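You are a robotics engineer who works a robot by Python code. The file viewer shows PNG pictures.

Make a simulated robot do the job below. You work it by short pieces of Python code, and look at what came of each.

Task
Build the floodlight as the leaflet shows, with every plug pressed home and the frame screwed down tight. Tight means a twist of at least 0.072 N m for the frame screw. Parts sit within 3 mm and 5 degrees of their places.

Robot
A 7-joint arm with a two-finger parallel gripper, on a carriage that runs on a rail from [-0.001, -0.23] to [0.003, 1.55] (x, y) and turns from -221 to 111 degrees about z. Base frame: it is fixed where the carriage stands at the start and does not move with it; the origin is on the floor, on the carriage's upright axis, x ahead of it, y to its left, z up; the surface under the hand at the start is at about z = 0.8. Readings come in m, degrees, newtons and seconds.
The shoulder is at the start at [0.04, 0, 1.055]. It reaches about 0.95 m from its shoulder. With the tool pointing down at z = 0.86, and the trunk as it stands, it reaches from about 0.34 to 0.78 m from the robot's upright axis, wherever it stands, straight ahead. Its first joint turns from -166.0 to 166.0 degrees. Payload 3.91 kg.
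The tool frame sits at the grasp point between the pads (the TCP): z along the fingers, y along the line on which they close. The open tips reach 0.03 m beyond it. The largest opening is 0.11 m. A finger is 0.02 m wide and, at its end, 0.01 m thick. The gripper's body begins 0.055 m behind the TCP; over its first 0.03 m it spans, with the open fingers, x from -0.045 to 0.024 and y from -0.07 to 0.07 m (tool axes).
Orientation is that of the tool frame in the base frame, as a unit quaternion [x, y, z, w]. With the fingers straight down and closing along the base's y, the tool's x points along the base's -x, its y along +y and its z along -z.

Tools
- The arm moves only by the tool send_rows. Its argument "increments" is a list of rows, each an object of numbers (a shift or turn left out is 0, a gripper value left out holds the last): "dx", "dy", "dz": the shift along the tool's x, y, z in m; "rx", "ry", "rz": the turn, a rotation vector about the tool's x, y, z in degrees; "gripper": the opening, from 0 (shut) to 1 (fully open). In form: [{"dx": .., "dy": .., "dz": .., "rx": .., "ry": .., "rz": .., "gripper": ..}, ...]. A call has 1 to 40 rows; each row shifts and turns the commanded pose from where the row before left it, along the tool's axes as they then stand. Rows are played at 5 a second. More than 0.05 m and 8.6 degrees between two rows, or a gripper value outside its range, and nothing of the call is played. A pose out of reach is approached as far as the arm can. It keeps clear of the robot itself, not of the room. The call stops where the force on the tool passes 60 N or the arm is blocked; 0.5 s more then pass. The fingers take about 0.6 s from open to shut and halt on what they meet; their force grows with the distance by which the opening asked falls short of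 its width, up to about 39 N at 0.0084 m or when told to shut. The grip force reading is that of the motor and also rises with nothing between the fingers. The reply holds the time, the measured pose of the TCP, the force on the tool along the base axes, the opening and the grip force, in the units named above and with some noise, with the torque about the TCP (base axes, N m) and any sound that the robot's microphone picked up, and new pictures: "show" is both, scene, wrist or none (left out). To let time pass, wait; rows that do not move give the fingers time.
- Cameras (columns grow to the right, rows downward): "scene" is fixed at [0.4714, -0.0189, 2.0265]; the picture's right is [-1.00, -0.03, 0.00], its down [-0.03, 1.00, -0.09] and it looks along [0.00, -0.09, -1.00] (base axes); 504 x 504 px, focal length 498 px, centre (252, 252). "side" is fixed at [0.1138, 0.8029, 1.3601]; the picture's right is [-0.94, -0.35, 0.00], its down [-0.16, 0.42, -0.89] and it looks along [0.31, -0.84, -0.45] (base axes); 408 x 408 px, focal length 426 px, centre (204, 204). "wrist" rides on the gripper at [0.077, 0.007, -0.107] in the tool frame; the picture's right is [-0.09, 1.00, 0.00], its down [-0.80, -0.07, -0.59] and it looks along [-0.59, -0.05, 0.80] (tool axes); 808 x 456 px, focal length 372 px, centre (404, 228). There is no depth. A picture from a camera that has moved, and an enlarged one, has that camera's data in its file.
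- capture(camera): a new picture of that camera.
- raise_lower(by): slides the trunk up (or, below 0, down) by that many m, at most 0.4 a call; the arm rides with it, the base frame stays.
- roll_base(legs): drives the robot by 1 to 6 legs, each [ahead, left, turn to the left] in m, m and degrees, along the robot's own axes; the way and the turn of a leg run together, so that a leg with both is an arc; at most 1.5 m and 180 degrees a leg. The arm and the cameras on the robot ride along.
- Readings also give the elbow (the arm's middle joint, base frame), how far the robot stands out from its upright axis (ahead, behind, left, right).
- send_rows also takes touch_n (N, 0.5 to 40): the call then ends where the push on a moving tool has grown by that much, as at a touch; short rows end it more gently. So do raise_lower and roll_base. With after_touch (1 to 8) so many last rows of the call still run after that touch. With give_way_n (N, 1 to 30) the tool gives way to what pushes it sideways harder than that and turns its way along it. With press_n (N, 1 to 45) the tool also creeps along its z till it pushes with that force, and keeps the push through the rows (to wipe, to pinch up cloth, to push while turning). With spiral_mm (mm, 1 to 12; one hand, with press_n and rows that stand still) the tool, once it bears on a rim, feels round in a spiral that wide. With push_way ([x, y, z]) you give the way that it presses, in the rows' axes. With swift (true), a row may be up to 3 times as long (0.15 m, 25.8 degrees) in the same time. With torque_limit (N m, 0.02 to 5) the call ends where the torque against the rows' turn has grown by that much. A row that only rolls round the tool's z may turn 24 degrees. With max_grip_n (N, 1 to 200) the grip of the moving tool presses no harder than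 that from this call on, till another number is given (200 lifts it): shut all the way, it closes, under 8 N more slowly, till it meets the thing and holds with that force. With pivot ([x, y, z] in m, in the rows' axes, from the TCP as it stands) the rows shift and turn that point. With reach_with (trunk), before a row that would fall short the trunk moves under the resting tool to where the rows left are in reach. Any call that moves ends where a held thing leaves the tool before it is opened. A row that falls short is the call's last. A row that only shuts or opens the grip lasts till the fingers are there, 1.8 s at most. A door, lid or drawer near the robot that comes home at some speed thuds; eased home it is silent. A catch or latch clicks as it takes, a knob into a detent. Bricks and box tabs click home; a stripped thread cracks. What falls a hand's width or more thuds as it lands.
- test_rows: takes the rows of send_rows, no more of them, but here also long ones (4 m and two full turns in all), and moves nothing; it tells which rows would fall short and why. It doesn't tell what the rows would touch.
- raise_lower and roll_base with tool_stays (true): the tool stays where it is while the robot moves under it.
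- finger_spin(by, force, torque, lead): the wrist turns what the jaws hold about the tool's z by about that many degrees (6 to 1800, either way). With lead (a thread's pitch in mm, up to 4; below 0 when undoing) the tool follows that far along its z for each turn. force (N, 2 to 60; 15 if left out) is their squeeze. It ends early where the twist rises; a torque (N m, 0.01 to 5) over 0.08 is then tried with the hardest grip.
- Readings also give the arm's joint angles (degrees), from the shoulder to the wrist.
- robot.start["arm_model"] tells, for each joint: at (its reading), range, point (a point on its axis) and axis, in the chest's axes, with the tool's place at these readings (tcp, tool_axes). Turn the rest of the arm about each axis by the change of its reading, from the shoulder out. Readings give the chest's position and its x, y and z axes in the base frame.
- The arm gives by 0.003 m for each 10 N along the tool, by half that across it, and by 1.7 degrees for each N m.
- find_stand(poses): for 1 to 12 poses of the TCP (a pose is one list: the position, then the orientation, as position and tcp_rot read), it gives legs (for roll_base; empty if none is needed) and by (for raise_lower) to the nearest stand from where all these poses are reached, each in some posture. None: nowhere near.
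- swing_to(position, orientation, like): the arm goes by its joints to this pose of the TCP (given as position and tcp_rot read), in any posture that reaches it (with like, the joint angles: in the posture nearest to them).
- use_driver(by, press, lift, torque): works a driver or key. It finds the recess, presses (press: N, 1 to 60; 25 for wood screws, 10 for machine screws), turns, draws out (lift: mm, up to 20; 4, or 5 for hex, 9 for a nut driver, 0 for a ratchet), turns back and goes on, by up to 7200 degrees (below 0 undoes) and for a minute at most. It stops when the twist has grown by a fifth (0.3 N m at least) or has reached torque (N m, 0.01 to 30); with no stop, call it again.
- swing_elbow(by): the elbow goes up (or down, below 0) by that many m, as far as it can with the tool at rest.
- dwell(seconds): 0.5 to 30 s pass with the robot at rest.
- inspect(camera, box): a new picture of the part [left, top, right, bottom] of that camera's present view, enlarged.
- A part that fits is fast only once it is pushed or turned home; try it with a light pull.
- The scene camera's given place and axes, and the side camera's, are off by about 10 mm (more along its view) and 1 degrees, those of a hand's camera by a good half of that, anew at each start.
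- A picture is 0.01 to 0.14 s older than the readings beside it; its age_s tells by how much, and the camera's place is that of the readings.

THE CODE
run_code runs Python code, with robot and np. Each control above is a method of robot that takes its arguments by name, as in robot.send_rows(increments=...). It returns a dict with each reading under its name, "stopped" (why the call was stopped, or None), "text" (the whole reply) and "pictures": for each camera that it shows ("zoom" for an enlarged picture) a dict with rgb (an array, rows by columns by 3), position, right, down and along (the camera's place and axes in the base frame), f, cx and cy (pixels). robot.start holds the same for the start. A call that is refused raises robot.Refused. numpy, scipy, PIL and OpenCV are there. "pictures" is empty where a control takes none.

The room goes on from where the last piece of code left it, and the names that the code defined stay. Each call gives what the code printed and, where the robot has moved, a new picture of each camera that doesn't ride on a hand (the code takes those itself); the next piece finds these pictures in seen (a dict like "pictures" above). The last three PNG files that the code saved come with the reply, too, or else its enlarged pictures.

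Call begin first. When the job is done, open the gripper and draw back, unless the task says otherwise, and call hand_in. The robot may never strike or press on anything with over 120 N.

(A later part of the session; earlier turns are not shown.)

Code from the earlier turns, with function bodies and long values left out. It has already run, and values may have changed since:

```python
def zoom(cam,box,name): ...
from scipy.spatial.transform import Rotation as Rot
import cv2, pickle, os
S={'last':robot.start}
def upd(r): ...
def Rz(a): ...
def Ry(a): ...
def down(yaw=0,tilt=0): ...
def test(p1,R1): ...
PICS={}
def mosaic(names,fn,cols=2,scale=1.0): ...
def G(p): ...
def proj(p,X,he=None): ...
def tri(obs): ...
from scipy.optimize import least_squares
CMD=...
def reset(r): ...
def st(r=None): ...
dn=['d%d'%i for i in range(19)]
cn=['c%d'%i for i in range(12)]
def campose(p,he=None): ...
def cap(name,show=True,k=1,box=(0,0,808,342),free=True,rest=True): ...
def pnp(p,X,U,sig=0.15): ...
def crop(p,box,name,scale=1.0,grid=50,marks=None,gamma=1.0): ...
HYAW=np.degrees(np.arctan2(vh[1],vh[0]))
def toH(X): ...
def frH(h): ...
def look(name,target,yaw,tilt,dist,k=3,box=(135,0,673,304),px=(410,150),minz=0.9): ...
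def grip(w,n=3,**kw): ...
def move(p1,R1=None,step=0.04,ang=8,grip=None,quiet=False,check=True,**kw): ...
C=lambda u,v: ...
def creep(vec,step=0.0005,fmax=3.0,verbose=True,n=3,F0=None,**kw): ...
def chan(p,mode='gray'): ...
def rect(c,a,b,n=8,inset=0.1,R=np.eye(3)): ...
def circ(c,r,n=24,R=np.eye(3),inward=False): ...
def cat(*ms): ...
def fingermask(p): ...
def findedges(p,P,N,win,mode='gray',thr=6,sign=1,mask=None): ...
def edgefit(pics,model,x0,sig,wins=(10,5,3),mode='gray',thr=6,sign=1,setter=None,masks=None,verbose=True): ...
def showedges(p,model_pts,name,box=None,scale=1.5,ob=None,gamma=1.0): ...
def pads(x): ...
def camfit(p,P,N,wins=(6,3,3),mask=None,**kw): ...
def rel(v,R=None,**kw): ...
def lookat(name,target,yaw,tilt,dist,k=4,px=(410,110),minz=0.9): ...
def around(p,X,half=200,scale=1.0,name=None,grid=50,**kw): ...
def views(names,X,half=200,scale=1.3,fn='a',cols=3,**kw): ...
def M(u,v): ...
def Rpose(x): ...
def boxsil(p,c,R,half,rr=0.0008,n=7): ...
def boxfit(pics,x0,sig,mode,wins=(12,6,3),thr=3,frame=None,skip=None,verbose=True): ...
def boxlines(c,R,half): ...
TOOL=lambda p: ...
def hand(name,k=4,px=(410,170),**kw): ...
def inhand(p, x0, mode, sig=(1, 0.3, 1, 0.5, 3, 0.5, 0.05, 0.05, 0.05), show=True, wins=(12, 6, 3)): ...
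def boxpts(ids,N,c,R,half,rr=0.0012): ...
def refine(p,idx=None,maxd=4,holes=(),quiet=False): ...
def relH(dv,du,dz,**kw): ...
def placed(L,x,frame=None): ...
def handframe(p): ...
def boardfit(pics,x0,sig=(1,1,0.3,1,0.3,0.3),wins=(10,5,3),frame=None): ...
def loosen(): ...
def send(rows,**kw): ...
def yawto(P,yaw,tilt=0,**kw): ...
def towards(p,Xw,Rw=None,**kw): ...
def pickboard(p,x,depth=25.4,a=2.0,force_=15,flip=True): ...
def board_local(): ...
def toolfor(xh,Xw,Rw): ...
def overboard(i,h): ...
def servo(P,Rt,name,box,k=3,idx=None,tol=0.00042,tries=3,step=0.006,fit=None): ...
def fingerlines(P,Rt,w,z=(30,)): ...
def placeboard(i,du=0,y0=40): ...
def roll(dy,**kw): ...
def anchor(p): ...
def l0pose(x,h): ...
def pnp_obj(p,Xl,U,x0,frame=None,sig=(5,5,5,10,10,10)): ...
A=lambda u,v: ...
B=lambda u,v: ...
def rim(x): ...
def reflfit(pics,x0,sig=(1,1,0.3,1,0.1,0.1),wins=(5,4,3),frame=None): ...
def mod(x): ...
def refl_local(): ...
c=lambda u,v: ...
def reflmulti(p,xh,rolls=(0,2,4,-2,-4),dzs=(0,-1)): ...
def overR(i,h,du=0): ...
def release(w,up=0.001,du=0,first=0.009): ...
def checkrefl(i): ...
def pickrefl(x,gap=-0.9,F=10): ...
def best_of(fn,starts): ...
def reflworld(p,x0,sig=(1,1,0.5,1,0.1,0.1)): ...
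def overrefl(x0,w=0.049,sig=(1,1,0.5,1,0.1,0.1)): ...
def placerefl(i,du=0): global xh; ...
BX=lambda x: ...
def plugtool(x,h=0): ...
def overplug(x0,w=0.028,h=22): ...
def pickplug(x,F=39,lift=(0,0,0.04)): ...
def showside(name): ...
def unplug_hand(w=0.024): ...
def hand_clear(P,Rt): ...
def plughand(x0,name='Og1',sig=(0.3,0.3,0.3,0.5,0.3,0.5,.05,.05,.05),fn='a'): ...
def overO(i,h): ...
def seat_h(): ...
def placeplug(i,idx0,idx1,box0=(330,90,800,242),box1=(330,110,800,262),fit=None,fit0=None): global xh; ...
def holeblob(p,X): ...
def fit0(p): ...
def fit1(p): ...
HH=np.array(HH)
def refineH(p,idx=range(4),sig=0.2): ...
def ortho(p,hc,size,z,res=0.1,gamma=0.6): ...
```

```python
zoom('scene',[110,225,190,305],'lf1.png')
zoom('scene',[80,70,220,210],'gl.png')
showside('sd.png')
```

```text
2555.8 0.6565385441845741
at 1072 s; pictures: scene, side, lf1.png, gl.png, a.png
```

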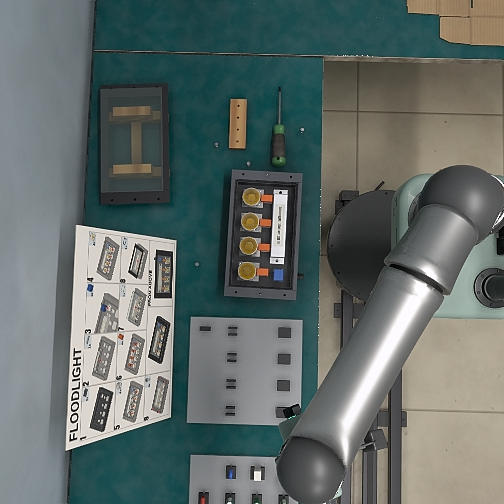

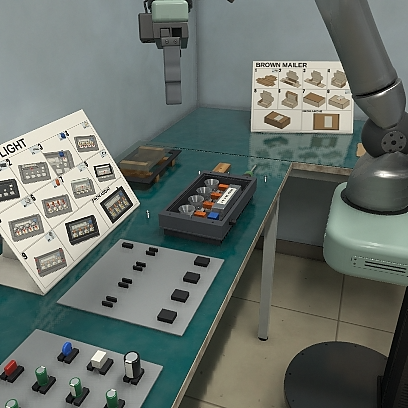

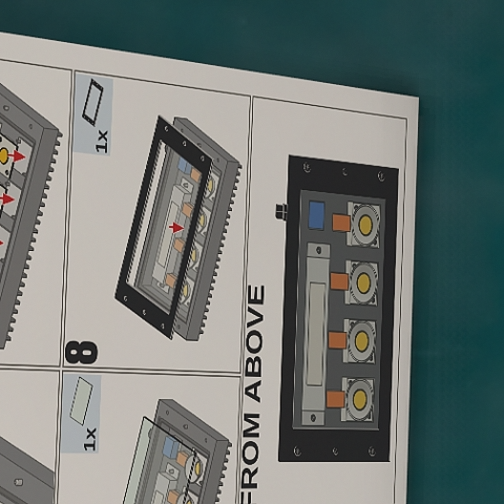

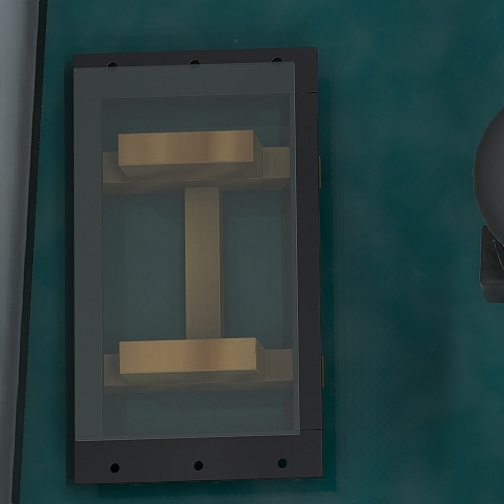

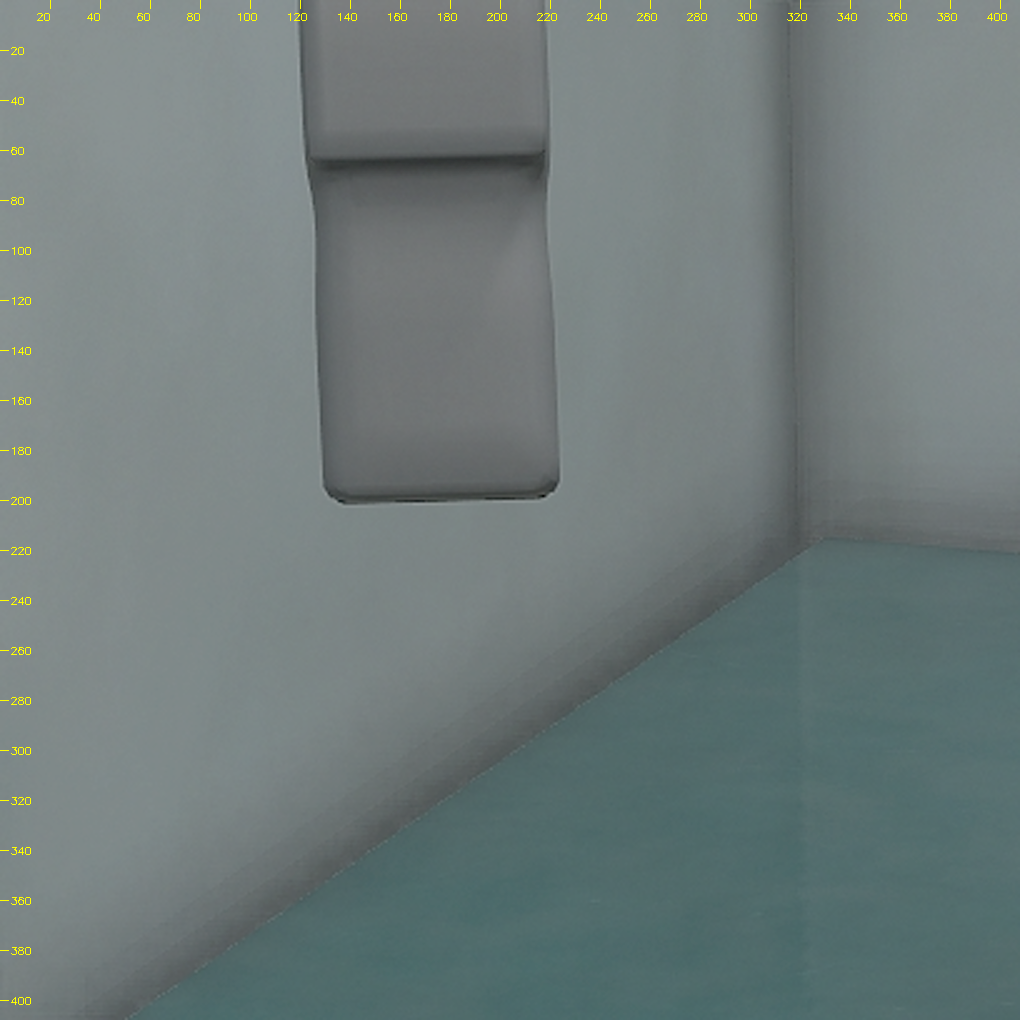

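```python
st()
r=robot.dwell(seconds=0.5)
print(r['text'])
print(CMD)
print(robot.start['arm_model'])
print(S)
```

```text
0.001 , -1.    ]])), 'sp': np.float64(0.29225422397393075), 'sr': 0.06, 'w': 0.0144, 'lo': array([[[ 32,  65,  65],
        [ 32,  65,  65],
        [ 30,  63,  64],
        ...,
        [161, 164, 162],
        [162, 165, 164],
        [161, 164, 164]],

       [[ 33,  65,  65],
        [ 33,  64,  65],
        [ 34,  65,  66],
        ...,
        [165, 167, 165],
        [163, 166, 164],
        [164, 167, 166]],

       [[ 33,  64,  64],
        [ 32,  62,  63],
        [ 33,  64,  64],
        ...,
        [167, 169, 167],
        [166, 168, 167],
        [166, 169, 168]],

       ...,

       [[ 16,  41,  40],
        [  5,  28,  26],
        [  6,  26,  24],
        ...,
        [111, 121, 113],
        [131, 140, 132],
        [146, 154, 148]],

       [[ 57,  86,  87],
        [ 41,  68,  68],
        [ 22,  47,  47],
        ...,
        [ 99, 110, 101],
        [103, 114, 104],
        [112, 123, 114]],

       [[ 84, 111, 114],
        [ 79, 107, 109],
        [ 58,  86,  87],
        ...,
        [ 96, 109,  98],
        [101, 113, 102],
        [105, 116, 105]]], shape=(456, 808, 3), dtype=uint8), 'k': 4, 'ch_orange': array([[-33.    , -33.    , -33.    , ...,  -2.9724,  -2.9991,  -3.    ],
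       [-32.9996, -32.9995, -32.9991, ...,  -2.9202,  -2.9936,  -2.9994],
       [-32.9776, -32.9776, -32.9726, ...,  -2.7948,  -2.9618,  -2.9773],
       ...,
       [-30.1774, -30.1254, -30.1343, ...,  -0.163 ,  -0.102 ,  -0.1942],
       [-30.0165, -30.0108, -30.0116, ...,  -0.0532,   0.0512,   0.165 ],
       [-30.0003, -30.0002, -30.0002, ...,   0.0106,   0.1813,   0.5282]], shape=(1824, 3232), dtype=float32), 'fm': array([[0, 0, 0, ..., 0, 0, 0],
       [0, 0, 0, ..., 0, 0, 0],
       [0, 0, 0, ..., 0, 0, 0],
       ...,
       [1, 1, 1, ..., 1, 1, 1],
       [1, 1, 1, ..., 1, 1, 1],
       [1, 1, 1, ..., 1, 1, 1]], shape=(1824, 3232), dtype=uint8)}, 1428, 588, 1.6, 704, 3)], 'yaw': 22, 'kf_r': array([0.373 , 0.2133, 1.2291]), 'off': array([-0.0001, -0.0002,  0.0002]), 'RLv': (array([[ 0.0212,  0.    ,  0.0186],
       [ 0.0207,  0.0047,  0.0186],
       [ 0.0191,  0.0092,  0.0186],
       [ 0.0166,  0.0132,  0.0186],
       [ 0.0132,  0.0166,  0.0186],
       [ 0.0092,  0.0191,  0.0186],
       [ 0.0047,  0.0207,  0.0186],
       [ 0.    ,  0.0212,  0.0186],
       [-0.0047,  0.0207,  0.0186],
       [-0.0092,  0.0191,  0.0186],
       [-0.0132,  0.0166,  0.0186],
       [-0.0166,  0.0132,  0.0186],
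       [-0.0191,  0.0092,  0.0186],
       [-0.0207,  0.0047,  0.0186],
       [-0.0212,  0.    ,  0.0186],
       [-0.0207, -0.0047,  0.0186],
       [-0.0191, -0.0092,  0.0186],
       [-0.0166, -0.0132,  0.0186],
       [-0.0132, -0.0166,  0.0186],
       [-0.0092, -0.0191,  0.0186],
       [-0.0047, -0.0207,  0.0186],
       [-0.    , -0.0212,  0.0186],
       [ 0.0047, -0.0207,  0.0186],
       [ 0.0092, -0.0191,  0.0186],
       [ 0.0132, -0.0166,  0.0186],
       [ 0.0166, -0.0132,  0.0186],
       [ 0.0191, -0.0092,  0.0186],
       [ 0.0207, -0.0047,  0.0186],
       [ 0.0195,  0.    ,  0.0186],
       [ 0.019 ,  0.0043,  0.0186],
       [ 0.0176,  0.0085,  0.0186],
       [ 0.0153,  0.0122,  0.0186],
       [ 0.0122,  0.0153,  0.0186],
       [ 0.0085,  0.0176,  0.0186],
       [ 0.0043,  0.019 ,  0.0186],
       [ 0.    ,  0.0195,  0.0186],
       [-0.0043,  0.019 ,  0.0186],
       [-0.0085,  0.0176,  0.0186],
       [-0.0122,  0.0153,  0.0186],
       [-0.0153,  0.0122,  0.0186],
       [-0.0176,  0.0085,  0.0186],
       [-0.019 ,  0.0043,  0.0186],
       [-0.0195,  0.    ,  0.0186],
       [-0.019 , -0.0043,  0.0186],
       [-0.0176, -0.0085,  0.0186],
       [-0.0153, -0.0122,  0.0186],
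       [-0.0122, -0.0153,  0.0186],
       [-0.0085, -0.0176,  0.0186],
       [-0.0043, -0.019 ,  0.0186],
       [-0.    , -0.0195,  0.0186],
       [ 0.0043, -0.019 ,  0.0186],
       [ 0.0085, -0.0176,  0.0186],
       [ 0.0122, -0.0153,  0.0186],
       [ 0.0153, -0.0122,  0.0186],
       [ 0.0176, -0.0085,  0.0186],
       [ 0.019 , -0.0043,  0.0186],
       [-0.0201, -0.0191,  0.    ],
       [-0.0181,  0.0212,  0.    ],
       [-0.0181, -0.0212,  0.    ],
       [-0.0201, -0.0136,  0.    ],
       [-0.0129,  0.0212,  0.    ],
       [-0.0129, -0.0212,  0.    ],
       [-0.0201, -0.0082,  0.    ],
       [-0.0078,  0.0212,  0.    ],
       [-0.0078, -0.0212,  0.    ],
       [-0.0201, -0.0027,  0.    ],
       [-0.0026,  0.0212,  0.    ],
       [-0.0201,  0.0027,  0.    ],
       [-0.0201,  0.0082,  0.    ],
       [-0.0201,  0.0136,  0.    ],
       [-0.0201,  0.0191,  0.    ],
       [-0.012 ,  0.0161,  0.    ],
       [-0.0124,  0.0176,  0.    ],
       [-0.0135,  0.0187,  0.    ],
       [-0.015 ,  0.0191,  0.    ],
       [-0.0165,  0.0187,  0.    ],
       [-0.0176,  0.0176,  0.    ],
       [-0.018 ,  0.0161,  0.    ],
       [-0.0176,  0.0146,  0.    ],
       [-0.0165,  0.0135,  0.    ],
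       [-0.015 ,  0.0131,  0.    ],
       [-0.0135,  0.0135,  0.    ],
       [-0.0124,  0.0146,  0.    ]]), array([[ 1.    ,  0.    ,  0.    ],
       [ 0.9749,  0.2225,  0.    ],
       [ 0.901 ,  0.4339,  0.    ],
       [ 0.7818,  0.6235,  0.    ],
       [ 0.6235,  0.7818,  0.    ],
       [ 0.4339,  0.901 ,  0.    ],
       [ 0.2225,  0.9749,  0.    ],
       [ 0.    ,  1.    ,  0.    ],
       [-0.2225,  0.9749,  0.    ],
       [-0.4339,  0.901 ,  0.    ],
       [-0.6235,  0.7818,  0.    ],
       [-0.7818,  0.6235,  0.    ],
       [-0.901 ,  0.4339,  0.    ],
       [-0.9749,  0.2225,  0.    ],
       [-1.    ,  0.    ,  0.    ],
       [-0.9749, -0.2225,  0.    ],
       [-0.901 , -0.4339,  0.    ],
       [-0.7818, -0.6235,  0.    ],
       [-0.6235, -0.7818,  0.    ],
       [-0.4339, -0.901 ,  0.    ],
       [-0.2225, -0.9749,  0.    ],
       [-0.    , -1.    ,  0.    ],
       [ 0.2225, -0.9749,  0.    ],
       [ 0.4339, -0.901 ,  0.    ],
       [ 0.6235, -0.7818,  0.    ],
       [ 0.7818, -0.6235,  0.    ],
       [ 0.901 , -0.4339,  0.    ],
       [ 0.9749, -0.2225,  0.    ],
       [-1.    , -0.    , -0.    ],
       [-0.9749, -0.2225, -0.    ],
       [-0.901 , -0.4339, -0.    ],
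       [-0.7818, -0.6235, -0.    ],
       [-0.6235, -0.7818, -0.    ],
       [-0.4339, -0.901 , -0.    ],
       [-0.2225, -0.9749, -0.    ],
       [-0.    , -1.    , -0.    ],
       [ 0.2225, -0.9749, -0.    ],
       [ 0.4339, -0.901 , -0.    ],
       [ 0.6235, -0.7818, -0.    ],
       [ 0.7818, -0.6235, -0.    ],
       [ 0.901 , -0.4339, -0.    ],
       [ 0.9749, -0.2225, -0.    ],
       [ 1.    , -0.    , -0.    ],
       [ 0.9749,  0.2225, -0.    ],
       [ 0.901 ,  0.4339, -0.    ],
       [ 0.7818,  0.6235, -0.    ],
       [ 0.6235,  0.7818, -0.    ],
       [ 0.4339,  0.901 , -0.    ],
       [ 0.2225,  0.9749, -0.    ],
       [ 0.    ,  1.    , -0.    ],
       [-0.2225,  0.9749, -0.    ],
       [-0.4339,  0.901 , -0.    ],
       [-0.6235,  0.7818, -0.    ],
       [-0.7818,  0.6235, -0.    ],
       [-0.901 ,  0.4339, -0.    ],
       [-0.9749,  0.2225, -0.    ],
       [-1.    ,  0.    ,  0.    ],
       [ 0.    ,  1.    ,  0.    ],
       [ 0.    , -1.    ,  0.    ],
       [-1.    ,  0.    ,  0.    ],
       [ 0.    ,  1.    ,  0.    ],
       [ 0.    , -1.    ,  0.    ],
       [-1.    ,  0.    ,  0.    ],
       [ 0.    ,  1.    ,  0.    ],
       [ 0.    , -1.    ,  0.    ],
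       [-1.    ,  0.    ,  0.    ],
       [ 0.    ,  1.    ,  0.    ],
       [-1.    ,  0.    ,  0.    ],
       [-1.    ,  0.    ,  0.    ],
       [-1.    ,  0.    ,  0.    ],
       [-1.    ,  0.    ,  0.    ],
       [-1.    , -0.    , -0.    ],
       [-0.866 , -0.5   , -0.    ],
       [-0.5   , -0.866 , -0.    ],
       [-0.    , -1.    , -0.    ],
       [ 0.5   , -0.866 , -0.    ],
       [ 0.866 , -0.5   , -0.    ],
       [ 1.    , -0.    , -0.    ],
       [ 0.866 ,  0.5   , -0.    ],
       [ 0.5   ,  0.866 , -0.    ],
       [ 0.    ,  1.    , -0.    ],
       [-0.5   ,  0.866 , -0.    ],
       [-0.866 ,  0.5   , -0.    ]]))}
at 1072 s; pictures: scene, side
```

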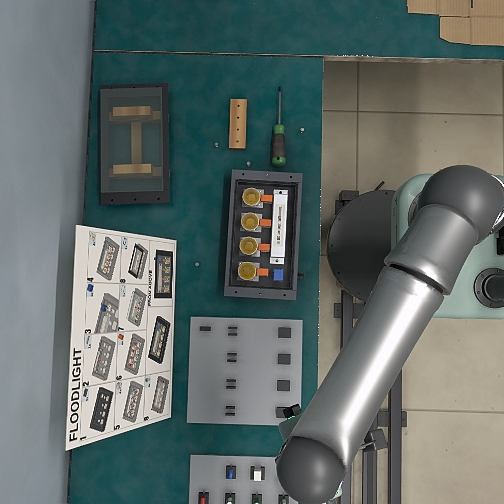

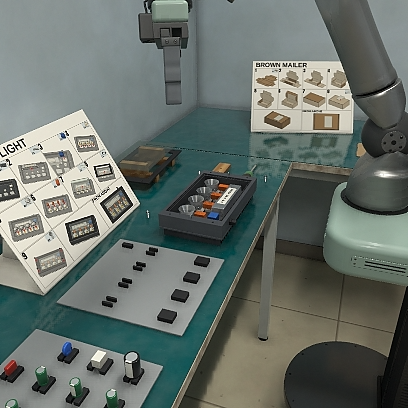

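```python
print(Ry(10)@np.array([1,0,0]))
AM=robot.start['arm_model']
def FK(q,chest):
    pts=[np.array(p_,float) for p_ in AM['point']]+[np.array(AM['tcp'],float)]
    ax=[np.array(a_,float) for a_ in AM['axis']]
    Rt_=np.array(AM['tool_axes'],float).T
    for i in range(7):
        Rr=Rot.from_rotvec(ax[i]/np.linalg.norm(ax[i])*np.radians(q[i]-AM['at'][i])).as_matrix()
        for j in range(i+1,8): pts[j]=pts[i]+Rr@(pts[j]-pts[i])
        for j in range(i+1,7): ax[j]=Rr@ax[j]
        Rt_=Rr@Rt_
    return np.array(pts)+np.array(chest),Rt_,ax
pp,Rt_,_=FK(r['joint angles'],r['chest position']); print(pp, Rt_)
def Rbase(side): return np.array([[0,side,0],[0,0,side],[1,0,0]],float).T
def Rlev(gyaw,tilt,yrel,side): return Rz(gyaw)@Ry(tilt)@Rz(yrel)@Rbase(side)
def P7(P,R): return [float(a) for a in P]+[float(a) for a in Rot.from_matrix(R).as_quat()]
GC=np.array([0.7627,-0.3813,0.8573]); GY=2.96
for side in (-1,1):
  for yrel in (20,30):
    Ppick=GC+Rz(GY)@np.array([-0.073,-0.025,0.008]); Rp=Rlev(GY,4,yrel,side)
    Ppl=frH([-77-38,-25,866]); Rq=Rlev(HYAW,3,yrel,side)
    print(side,yrel,Ppick,Ppl)
    print('  pick',robot.find_stand(poses=[P7(Ppick,Rp)])['text'])
    print('  place',robot.find_stand(poses=[P7(Ppl,Rq)])['text'])
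    print('  both',robot.find_stand(poses=[P7(Ppick,Rp),P7(Ppl,Rq)])['text'])
```

```text
[ 0.9848  0.     -0.1736]
[[ 0.0381 -0.2019  0.8964]
 [ 0.0381 -0.2019  1.0564]
 [ 0.0846 -0.1943  1.1602]
 [ 0.2078 -0.1429  1.3934]
 [ 0.2744 -0.0481  1.4289]
 [ 0.3922  0.1666  1.4286]
 [ 0.3852  0.182   1.3607]
 [ 0.3719  0.212   1.2298]] [[-0.9149 -0.3914 -0.0987]
 [-0.4036  0.8877  0.2216]
 [ 0.0008  0.2426 -0.9701]]
-1 20 [ 0.6911 -0.41    0.8653] [ 0.3226 -0.1838  0.866 ]
  pick legs: []
by: 0.0
  place legs: [[0.001, 0.2228, 0.0]]
by: 0.0
  both legs: [[0.0004, -0.0333, 0.0]]
by: -0.5
-1 30 [ 0.6911 -0.41    0.8653] [ 0.3226 -0.1838  0.866 ]
  pick legs: [[0.0004, -0.0333, 0.0]]
by: 0.0
  place legs: [[0.0008, 0.1478, 0.0]]
by: 0.0
  both legs: [[0.0004, -0.0333, 0.0]]
by: -0.5
1 20 [ 0.6911 -0.41    0.8653] [ 0.3226 -0.1838  0.866 ]
  pick legs: []
by: 0.0
  place legs: [[0.001, 0.2228, 0.0]]
by: 0.0
  both legs: [[0.0004, -0.0333, 0.0], [0.0, 0.0, -30.0]]
by: -0.5
1 30 [ 0.6911 -0.41    0.8653] [ 0.3226 -0.1838  0.866 ]
  pick legs: [[0.0004, -0.0333, 0.0]]
by: 0.0
  place legs: [[0.0008, 0.1478, 0.0]]
by: 0.0
  both legs: [[0.0, 0.0, -15.0]]
by: -0.5
at 1072 s; pictures: scene, side
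```

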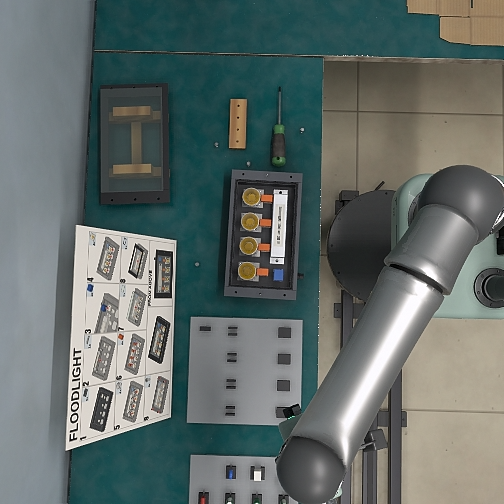

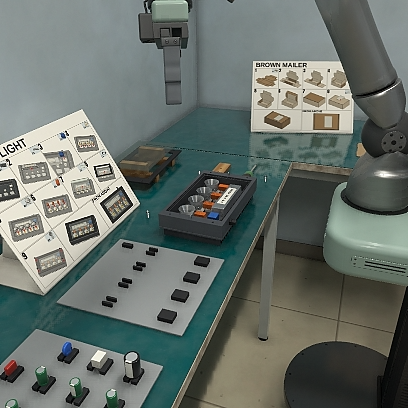

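```python
grip(0.024,n=3,max_grip_n=200)
Rl=Rlev(GY,4,20,1)
P1=np.array([0.55,-0.05,1.20])
print(test(P1,down(0)))
move(P1,down(0))
P2=np.array([0.62,-0.15,1.22])
print(test(P2,Rl))
```

```text
every row is in reach
{'stopped': None, 'text': 'every row is in reach', 'every row is in reach': '', 'pictures': {}}
t 1075.9 p [ 0.5498 -0.0508  1.2006] d_cmd [-0.2 -0.8  0.6] ypr [0.1 0.1 0.1] F [-0.6, -0.5, -0.2] M [0.01, -0.03, 0.01] w 0.0241 ff 0.0 stop None
every row is in reach
{'stopped': None, 'text': 'every row is in reach', 'every row is in reach': '', 'pictures': {}}
at 1076 s; pictures: scene, side
```

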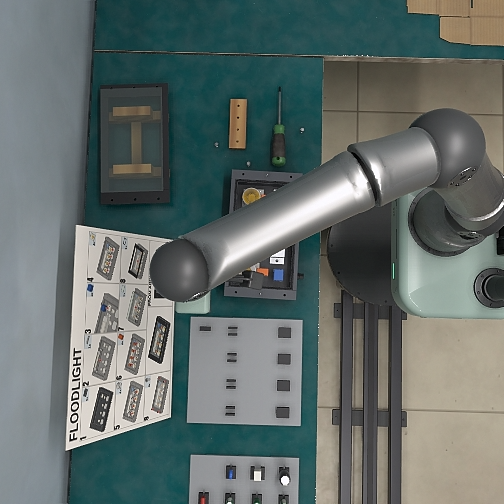

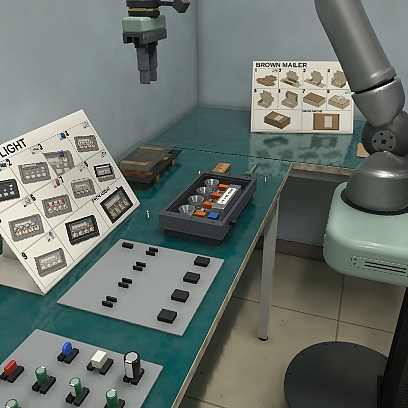

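```python
def joints():
    r=robot.send_rows(increments=[{}]); upd(r)
    pp,_,_=FK(r['joint angles'],r['chest position'])
    print('q',r['joint angles'],'elbow',r['elbow'],'wrist',pp[5].round(3),'base',r['robot x, y, heading'],'chest',r['chest position'])
    return r
P2=np.array([0.64,-0.33,1.12])
t=test(P2,Rl)
if 'every row is in reach' in t['text']:
    move(P2,Rl,step=0.03,ang=6)
    joints()
zoom('side',[120,20,280,180],'a.png')
```

```text
every row is in reach
t 1079.9 p [ 0.641  -0.3296  1.119 ] d_cmd [ 0.9  0.4 -0.9] ypr [-67.    1.2  86.2] F [-0.4, -0.4, -0.3] M [-0.02, -0.04, -0.04] w 0.0241 ff 0.0 stop None
q [81.4, 87.0, 99.5, 113.4, 56.3, -14.8, -48.8] elbow [0.1309, -0.5698, 1.0843] wrist [ 0.452 -0.411  1.134] base [-0.0016, -0.2012, -0.2] chest [-0.002, -0.2019, 1.0566]
at 1080 s; pictures: scene, side, a.png
```

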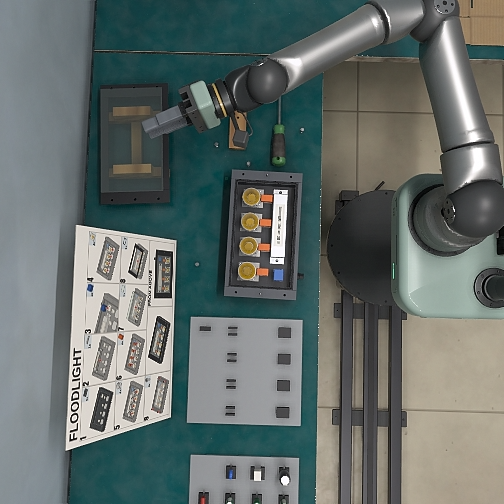

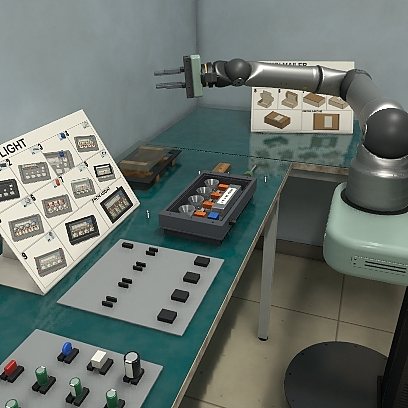

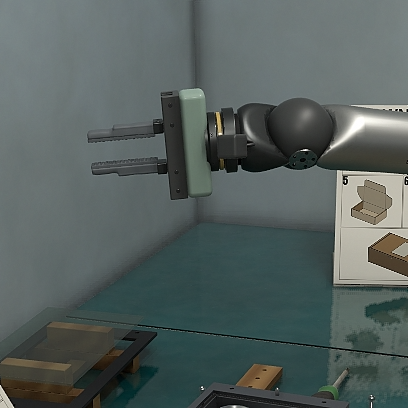

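```python
r=robot.swing_elbow(by=0.25); print(r['text']); upd(r)
st()
joints()
```

```text
time: 1083.0
position: [0.6411, -0.3293, 1.1194]
tcp_rot: [0.409, 0.605, 0.574, 0.371]
ft_force: [0.7, 0.0, 0.2]
moment: [0.02, -0.02, -0.04]
grip_width: 0.0241
finger_force: 0.1
joint angles: [81.7, 61.9, 81.4, 113.4, -55.7, -14.3, 81.0]
elbow: [0.1262, -0.529, 1.2295]
out of reach, approached as far as the arm can: row 1
trunk travel left (down, up): [-0.501, 0.089]
robot x, y, heading: [-0.0016, -0.2012, -0.2]
stands out: [0.674, 0.209, 1.961, 0.411]
chest position: [-0.002, -0.2017, 1.0559]
chest axes: [[1.0, 0.0, 0.0], [0.0, 1.0, -0.0002], [0.0, 0.0002, 1.0]]
t 1083.0 p [ 0.6411 -0.3293  1.1194] d_cmd [ 1.   0.7 -0.5] ypr [-67.    1.2  86.2] F [0.7, 0.0, 0.2] M [0.02, -0.02, -0.04] w 0.0241 ff 0.1 stop None
    ['out of reach, approached as far as the arm can: row 1']
q [81.7, 61.9, 81.4, 113.4, -55.5, -14.3, 80.9] elbow [0.1262, -0.529, 1.2295] wrist [ 0.451 -0.411  1.133] base [-0.0016, -0.2012, -0.2] chest [-0.0019, -0.2019, 1.0559]
at 1083 s; pictures: scene, side
```

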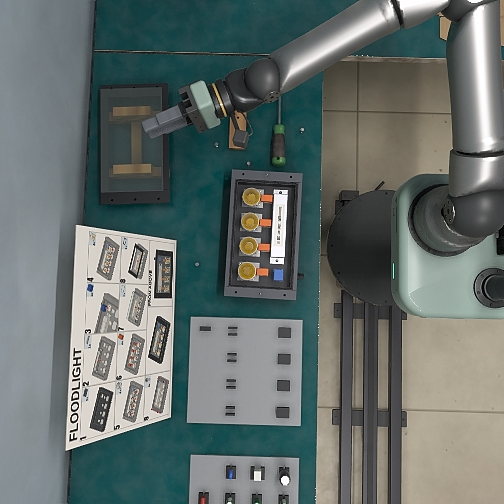

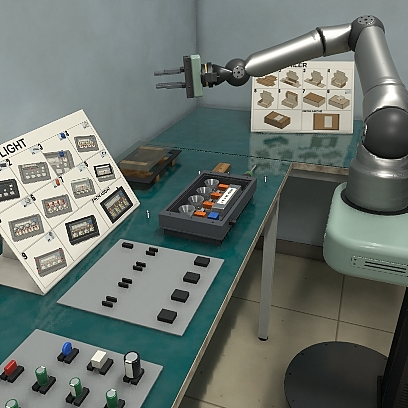

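```python
Rl=Rlev(GY,4,20,1)
Ppick=GC+Rz(GY)@np.array([-0.073,-0.0255,0.0075])
Ppre=Ppick-0.06*Rl[:,2]
print(Ppick,Ppre)
move(Ppre+[0,0,0.16],Rl,step=0.02); joints()
move(Ppre+[0,0,0.08],Rl,step=0.02); joints()
cap('G1',k=1,box=(0,0,808,456))
zoom('side',[110,90,270,250],'b.png')
```

```text
[ 0.6911 -0.4105  0.8648] [ 0.636  -0.4339  0.8687]
t 1085.2 p [ 0.6355 -0.4326  1.0277] d_cmd [-0.5  1.2 -1. ] ypr [-67.    1.2  86.2] F [-0.2, -0.2, 0.1] M [0.02, 0.0, 0.05] w 0.0241 ff 0.1 stop None
q [87.0, 102.2, 98.2, 104.1, -71.7, 16.6, 63.4] elbow [0.0983, -0.5694, 0.9821] wrist [ 0.447 -0.514  1.042] base [-0.0016, -0.2012, -0.2] chest [-0.0019, -0.2019, 1.0566]
t 1086.6 p [ 0.6366 -0.4339  0.9473] d_cmd [ 0.6  0.  -1.3] ypr [-67.    1.5  86.2] F [-0.1, -1.1, -0.3] M [0.06, -0.01, 0.0] w 0.0241 ff 0.1 stop None
q [87.8, 109.2, 93.0, 102.2, -64.2, 14.8, 47.5] elbow [0.0931, -0.5588, 0.9301] wrist [ 0.45  -0.514  0.962] base [-0.0016, -0.2012, -0.2] chest [0.0002, -0.2009, 1.0547]
at 1087 s; pictures: scene, side, G1.png, b.png
```

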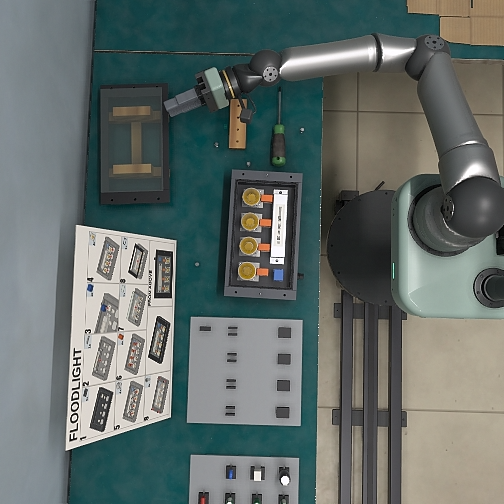

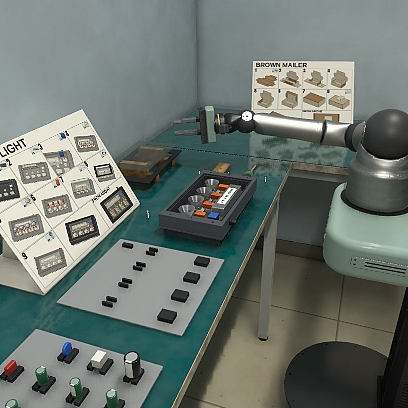

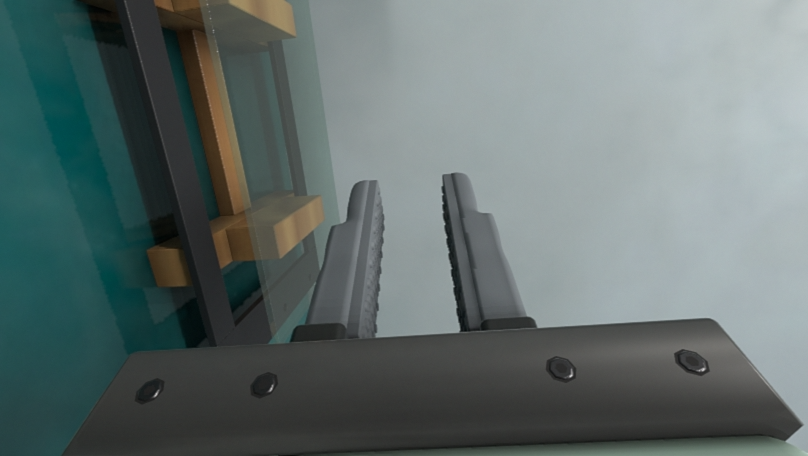

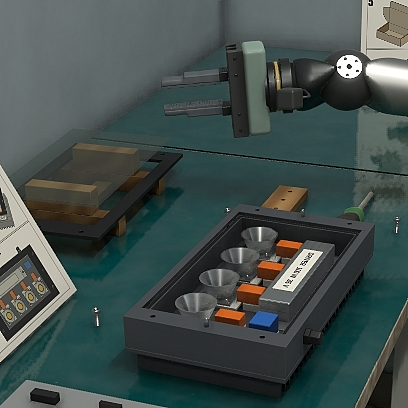

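```python
r=robot.swing_elbow(by=0.3); print(r['text']); upd(r)
st()
joints()
```

```text
time: 1090.2
position: [0.6367, -0.4342, 0.947]
tcp_rot: [0.409, 0.605, 0.574, 0.371]
ft_force: [1.0, 0.3, 0.5]
moment: [0.0, -0.03, -0.03]
grip_width: 0.0241
finger_force: 0.0
joint angles: [84.9, 89.2, 72.6, 101.3, 61.4, 14.7, -63.9]
elbow: [0.1103, -0.5782, 1.0712]
out of reach, approached as far as the arm can: row 1
trunk travel left (down, up): [-0.501, 0.089]
robot x, y, heading: [-0.0016, -0.2012, -0.2]
stands out: [0.67, 0.209, 1.961, 0.44]
chest position: [-0.0019, -0.2005, 1.0749]
chest axes: [[1.0, 0.0, 0.0], [0.0, 1.0, 0.0], [0.0, 0.0, 1.0]]
t 1090.2 p [ 0.6367 -0.4342  0.947 ] d_cmd [ 0.6 -0.3 -1.5] ypr [-67.    1.2  86.2] F [1.0, 0.3, 0.5] M [0.0, -0.03, -0.03] w 0.0241 ff 0.0 stop None
    ['out of reach, approached as far as the arm can: row 1']
q [84.9, 89.1, 72.7, 101.3, 61.3, 14.7, -63.8] elbow [0.1103, -0.5782, 1.0712] wrist [ 0.448 -0.514  0.962] base [-0.0016, -0.2012, -0.2] chest [-0.0019, -0.2005, 1.0748]
at 1091 s; pictures: scene, side
```

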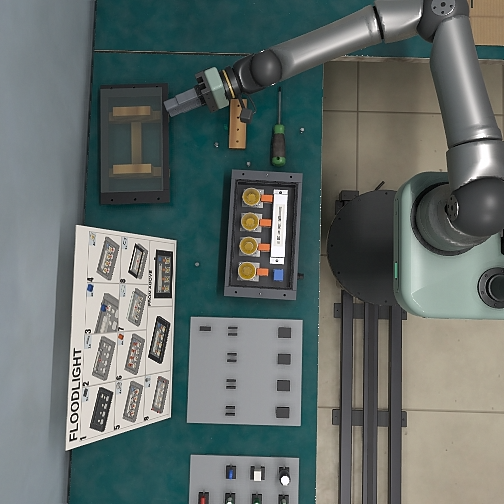

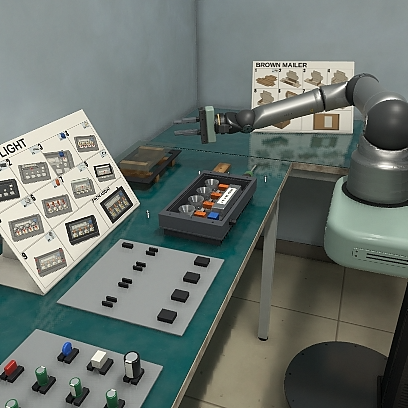

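```python
QR=np.array(AM['range'],float)
def IK(P,R,chest,q0,ez=None,wq=0.0003):
    def f(q):
        pp,Rt_,_=FK(q,chest)
        e=list((pp[7]-P)*10)+list(Rot.from_matrix(Rt_@R.T).as_rotvec())
        if ez is not None: e.append((pp[3][2]-ez)*1.0)
        return np.r_[e,(q-q0)*wq*0.1]
    s=least_squares(f,np.clip(q0,QR[:,0]+1,QR[:,1]-1),bounds=(QR[:,0],QR[:,1]))
    pp,Rt_,_=FK(s.x,chest)
    return s.x,pp,np.linalg.norm(pp[7]-P)*1000,np.degrees(Rot.from_matrix(Rt_@R.T).magnitude())
ch=[-0.002,-0.202,1.056]
for br,q0 in (('A',np.array([84.9,89.1,72.7,101.3,61.3,14.7,-63.8])),('B',np.array([84.9,89.1,72.7,101.3,61.3-180,-14.7,-63.8+180]))):
    q=q0.copy()
    for ez in (1.05,1.1,1.15,1.2,1.25):
        q,pp,e1,e2=IK(Ppick,Rl,ch,q,ez)
        print(br,'pick',ez,q.round(0),pp[3].round(3),round(e1,1),round(e2,1))
Ppl=frH([-77-38,-25,866]); Rq=Rlev(HYAW,3,20,1)
for cy in (0.05,0.15,0.25):
  ch=[-0.002,cy,1.056]
  for br,q0 in (('A',np.array([90,50,20,110,90,80,-90.])),('B',np.array([90,50,20,110,-90,-80,90.]))):
    q=q0.copy()
    for ez in (1.1,1.2,1.3):
        q,pp,e1,e2=IK(Ppl,Rq,ch,q,ez)
        print(cy,br,'place',ez,q.round(0),pp[3].round(3),round(e1,1),round(e2,1))
```

```text
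A pick 1.05 [ 71.  88.  61.  90.  80.  25. -78.] [ 0.19  -0.552  1.05 ] 0.0 0.0
A pick 1.1 [ 66.  80.  50.  90.  92.  36. -80.] [ 0.22  -0.535  1.1  ] 0.0 0.0
A pick 1.15 [ 56.  71.  34.  90. 103.  50. -77.] [ 0.264 -0.495  1.15 ] 0.0 0.0
A pick 1.2 [ 32.  64.   0.  91. 121.  72. -67.] [ 0.342 -0.391  1.188] 0.1 0.1
A pick 1.25 [ 32.  64.   0.  91. 121.  72. -67.] [ 0.342 -0.39   1.19 ] 0.6 0.6
B pick 1.05 [  71.   88.   61.   90. -100.  -25.  102.] [ 0.19  -0.552  1.05 ] 0.0 0.0
B pick 1.1 [ 66.  80.  50.  90. -88. -36. 100.] [ 0.22  -0.535  1.1  ] 0.0 0.0
B pick 1.15 [ 56.  71.  34.  90. -77. -50. 103.] [ 0.264 -0.495  1.15 ] 0.0 0.0
B pick 1.2 [ 32.  64.   0.  91. -59. -72. 113.] [ 0.342 -0.391  1.188] 0.1 0.1
B pick 1.25 [ 32.  64.   0.  91. -59. -72. 113.] [ 0.342 -0.39   1.19 ] 0.6 0.6
0.05 A place 1.1 [125.  80.  49. 134.  58.  34. -82.] [-0.155 -0.277  1.1  ] 0.0 0.0
0.05 A place 1.2 [103.  63.  29. 134.  78.  59. -96.] [-0.025 -0.298  1.2  ] 0.0 0.0
0.05 A place 1.3 [ 73.  55.   0. 134.  89.  86. -99.] [ 0.135 -0.27   1.24 ] 0.6 0.7
0.05 B place 1.1 [  43.   63.  -29.  134.  -80. -115.   83.] [ 0.283 -0.206  1.198] 1.0 0.3
0.05 B place 1.2 [  43.   63.  -29.  134.  -80. -115.   83.] [ 0.284 -0.204  1.2  ] 0.0 0.0
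0.05 B place 1.3 [ 73.  55.   0. 134. -91. -86.  81.] [ 0.135 -0.27   1.241] 0.6 0.7
0.15 A place 1.1 [124.  80.  53. 118.  43.  41. -60.] [-0.149 -0.18   1.1  ] 0.0 0.0
0.15 A place 1.2 [103.  63.  29. 118.  70.  64. -79.] [-0.026 -0.198  1.2  ] 0.0 0.0
0.15 A place 1.3 [ 77.  56.   0. 119.  85.  87. -84.] [ 0.113 -0.179  1.235] 0.6 0.7
0.15 B place 1.1 [ 124.   80.   53.  118. -137.  -41.  120.] [-0.149 -0.18   1.1  ] 0.0 0.0
0.15 B place 1.2 [ 103.   63.   29.  118. -110.  -64.  101.] [-0.026 -0.198  1.2  ] 0.0 0.0
0.15 B place 1.3 [ 77.  56.   0. 119. -95. -87.  96.] [ 0.113 -0.179  1.235] 0.6 0.7
0.25 A place 1.1 [118.  80.  52. 100.  38.  53. -48.] [-0.114 -0.098  1.1  ] 0.0 0.0
0.25 A place 1.2 [ 89.  62.  11. 100.  75.  82. -68.] [ 0.053 -0.103  1.2  ] 0.0 0.0
0.25 A place 1.3 [ 80.  61.   0. 100.  82.  89. -70.] [ 0.1   -0.095  1.208] 0.8 1.0
0.25 B place 1.1 [ 118.   80.   52.  100. -142.  -53.  132.] [-0.114 -0.097  1.1  ] 0.0 0.0
0.25 B place 1.2 [  89.   62.   12.  100. -105.  -82.  112.] [ 0.053 -0.103  1.2  ] 0.0 0.0
0.25 B place 1.3 [ 80.  61.   0. 100. -98. -89. 110.] [ 0.1   -0.095  1.208] 0.8 1.0
at 1091 s; pictures: none, as the robot has not moved
```

```python
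r=robot.swing_elbow(by=0.2); upd(r); print(r['text'][-330:])
r=joints()
if r['elbow'][2]<1.19:
    r=robot.swing_elbow(by=0.15); upd(r)
    r=joints()
if r['elbow'][2]>1.17:
    move(Ppre+[0,0,0.06],Rl,step=0.005); r=joints()
```

```text
.0
joint angles: [84.6, 88.3, 71.8, 101.3, 63.8, 15.6, -65.6]
elbow: [0.1123, -0.5741, 1.0749]
trunk travel left (down, up): [-0.52, 0.07]
robot x, y, heading: [-0.0016, -0.2012, -0.2]
stands out: [0.67, 0.209, 1.961, 0.44]
chest position: [-0.0009, -0.2008, 1.0777]
chest axes: [[1.0, 0.0, 0.0], [0.0, 1.0, 0.0], [0.0, 0.0, 1.0]]
q [84.6, 88.3, 71.8, 101.3, 63.8, 15.6, -65.6] elbow [0.1123, -0.5741, 1.0749] wrist [ 0.449 -0.514  0.964] base [-0.0016, -0.2012, -0.2] chest [-0.0009, -0.2008, 1.0777]
q [84.6, 88.3, 71.8, 101.3, 63.8, 15.6, -65.6] elbow [0.1123, -0.5741, 1.0749] wrist [ 0.449 -0.514  0.964] base [-0.0016, -0.2012, -0.2] chest [-0.0009, -0.2008, 1.0777]
at 1094 s; pictures: scene, side
```

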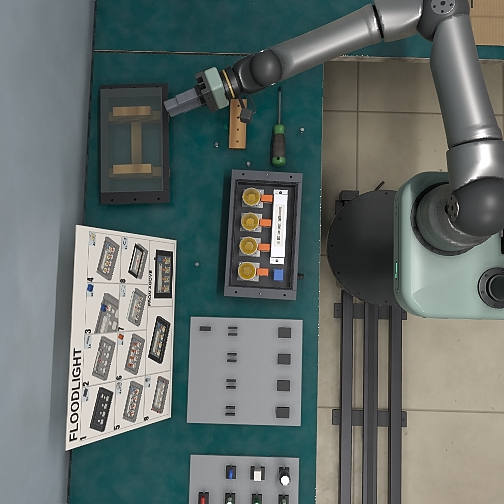

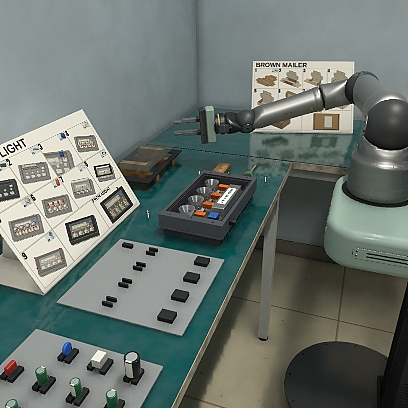

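```python
print(r['text'][-200:])
Pu=Ppre+[-0.02,0.02,0.22]
move(Pu,Rl,step=0.02); r=joints()
q,pp,e1,e2=IK(Pu,Rl,r['chest position'],np.array([45,55,10,95,115,50,-70.]),1.32)
print(q.round(0),pp[3],e1,e2)
```

```text
, 0.069]
robot x, y, heading: [-0.0016, -0.2012, -0.2]
stands out: [0.67, 0.209, 1.961, 0.44]
chest position: [-0.0009, -0.2008, 1.0777]
chest axes: [[1.0, 0.0, 0.0], [0.0, 1.0, 0.0], [0.0, 0.0, 1.0]]
t 1096.2 p [ 0.617  -0.4149  1.0887] d_cmd [ 0.9 -0.9 -0. ] ypr [-67.    1.2  86.2] F [-0.1, -0.4, 0.7] M [-0.01, -0.01, 0.04] w 0.0241 ff 0.1 stop None
q [89.3, 73.3, 82.2, 109.4, 70.6, 10.3, -56.5] elbow [0.0792, -0.5675, 1.1728] wrist [ 0.43  -0.495  1.103] base [-0.0016, -0.2012, -0.2] chest [-0.0002, -0.2012, 1.0685]
[ 76.  45.  51. 110.  99.  42. -64.] [ 0.1396 -0.4707  1.32  ] 0.0002543194915527448 0.0002803383871957542
at 1097 s; pictures: scene, side
```

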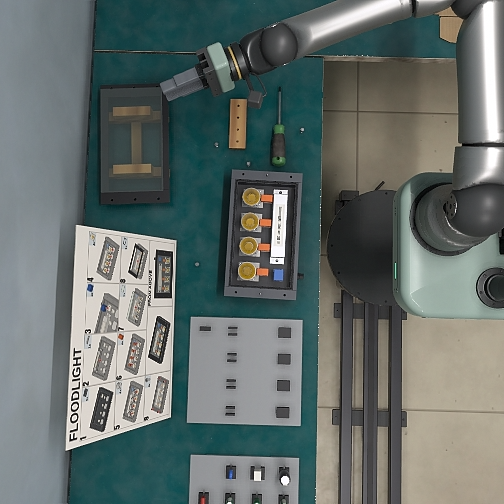

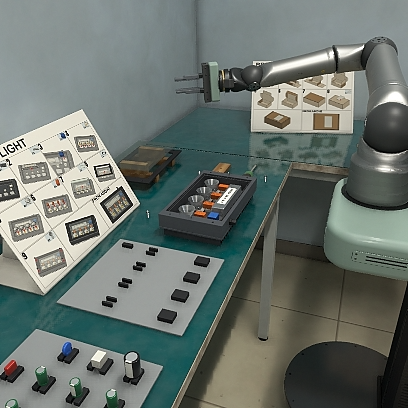

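```python
q,pp,e1,e2=IK(Pu,Rl,r['chest position'],np.array([45,55,10,95,115,50,-70.]),1.365)
print(q.round(0),pp[3],e1,e2)
x=P7(Pu,Rl)
r=robot.swing_to(position=x[:3],orientation=x[3:],like=[float(a) for a in q]); print(r['text']); upd(r)
reset(r); st()
r=joints()
move(Pu+[0,0,-0.04],Rl,step=0.01); r=joints()
```

```text
[ 46.  33.  11. 110. 110.  65. -57.] [ 0.2124 -0.369   1.365 ] 0.00010128073060585241 0.0001712058055068879
time: 1099.2
position: [0.6157, -0.4136, 1.0899]
tcp_rot: [0.412, 0.604, 0.573, 0.37]
ft_force: [-0.6, 0.1, 0.0]
moment: [0.0, 0.01, -0.02]
grip_width: 0.0241
finger_force: 0.0
joint angles: [45.6, 33.4, 10.8, 109.7, 109.9, 64.4, -56.4]
elbow: [0.2137, -0.3695, 1.3663]
trunk travel left (down, up): [-0.513, 0.077]
robot x, y, heading: [-0.0016, -0.2013, -0.2]
stands out: [0.649, 0.209, 1.961, 0.358]
chest position: [-0.0003, -0.2013, 1.0688]
chest axes: [[1.0, 0.0, 0.0001], [0.0, 1.0, 0.0001], [-0.0001, -0.0001, 1.0]]
t 1099.2 p [ 0.6157 -0.4136  1.0899] d_cmd [0. 0. 0.] ypr [-67.3   1.4  86. ] F [-0.6, 0.1, 0.0] M [0.0, 0.01, -0.02] w 0.0241 ff 0.0 stop None
q [45.7, 33.5, 10.8, 109.8, 109.9, 64.4, -56.5] elbow [0.2137, -0.3695, 1.3663] wrist [ 0.428 -0.495  1.103] base [-0.0016, -0.2012, -0.2] chest [-0.0002, -0.2012, 1.0688]
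t 1100.9 p [ 0.6163 -0.4142  1.0483] d_cmd [ 0.2 -0.1 -0.2] ypr [-67.1   1.4  86.5] F [0.2, -0.5, -0.6] M [0.02, 0.04, -0.01] w 0.0241 ff 0.1 stop None
q [45.6, 37.5, 10.7, 110.0, 111.3, 66.1, -61.1] elbow [0.2275, -0.3836, 1.3391] wrist [ 0.428 -0.494  1.06 ] base [-0.0016, -0.2012, -0.2] chest [-0.0006, -0.2007, 1.0606]
at 1101 s; pictures: scene, side
```

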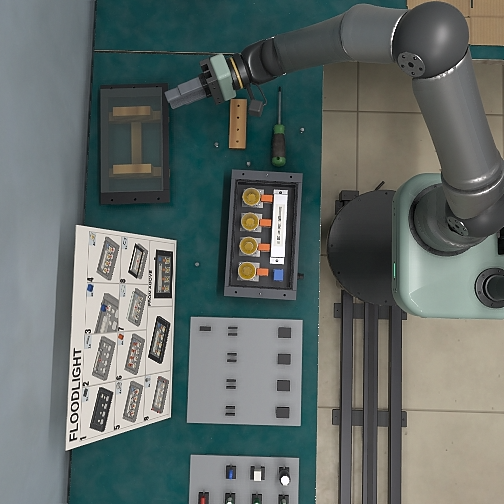

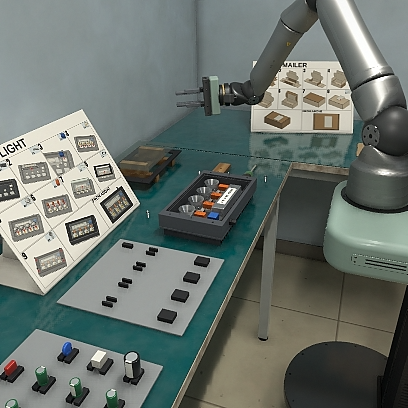

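```python
move(Ppre+[0,0,0.08],Rl,step=0.015); r=joints()
assert r['elbow'][2]>1.17
move(Ppre+[0,0,0.02],Rl,step=0.01,touch_n=6); r=joints()
cap('G2',k=1,box=(0,0,808,456))
zoom('side',[130,110,270,250],'b.png')
zoom('scene',[140,50,310,220],'c.png')
```

```text
t 1103.0 p [ 0.6366 -0.4338  0.9477] d_cmd [ 0.4  0.1 -0.7] ypr [-67.1   1.2  86.5] F [-1.2, -0.7, 0.0] M [0.02, 0.01, -0.05] w 0.0241 ff 0.0 stop None
q [44.8, 52.2, 9.5, 101.9, 111.7, 68.5, -67.7] elbow [0.273, -0.4242, 1.2655] wrist [ 0.448 -0.515  0.961] base [-0.0016, -0.2012, -0.2] chest [-0.0007, -0.2007, 1.0606]
t 1106.0 p [ 0.6368 -0.4353  0.8883] d_cmd [ 0.6 -1.  -0.3] ypr [-67.1   1.1  86.5] F [0.2, 0.1, 0.2] M [0.03, -0.04, 0.01] w 0.0241 ff 0.2 stop None
q [44.5, 60.0, 9.1, 98.6, 112.2, 70.2, -72.0] elbow [0.293, -0.4384, 1.2194] wrist [ 0.449 -0.515  0.901] base [-0.0016, -0.2012, -0.2] chest [-0.0006, -0.2007, 1.0606]
at 1107 s; pictures: scene, side, G2.png, b.png, c.png
```

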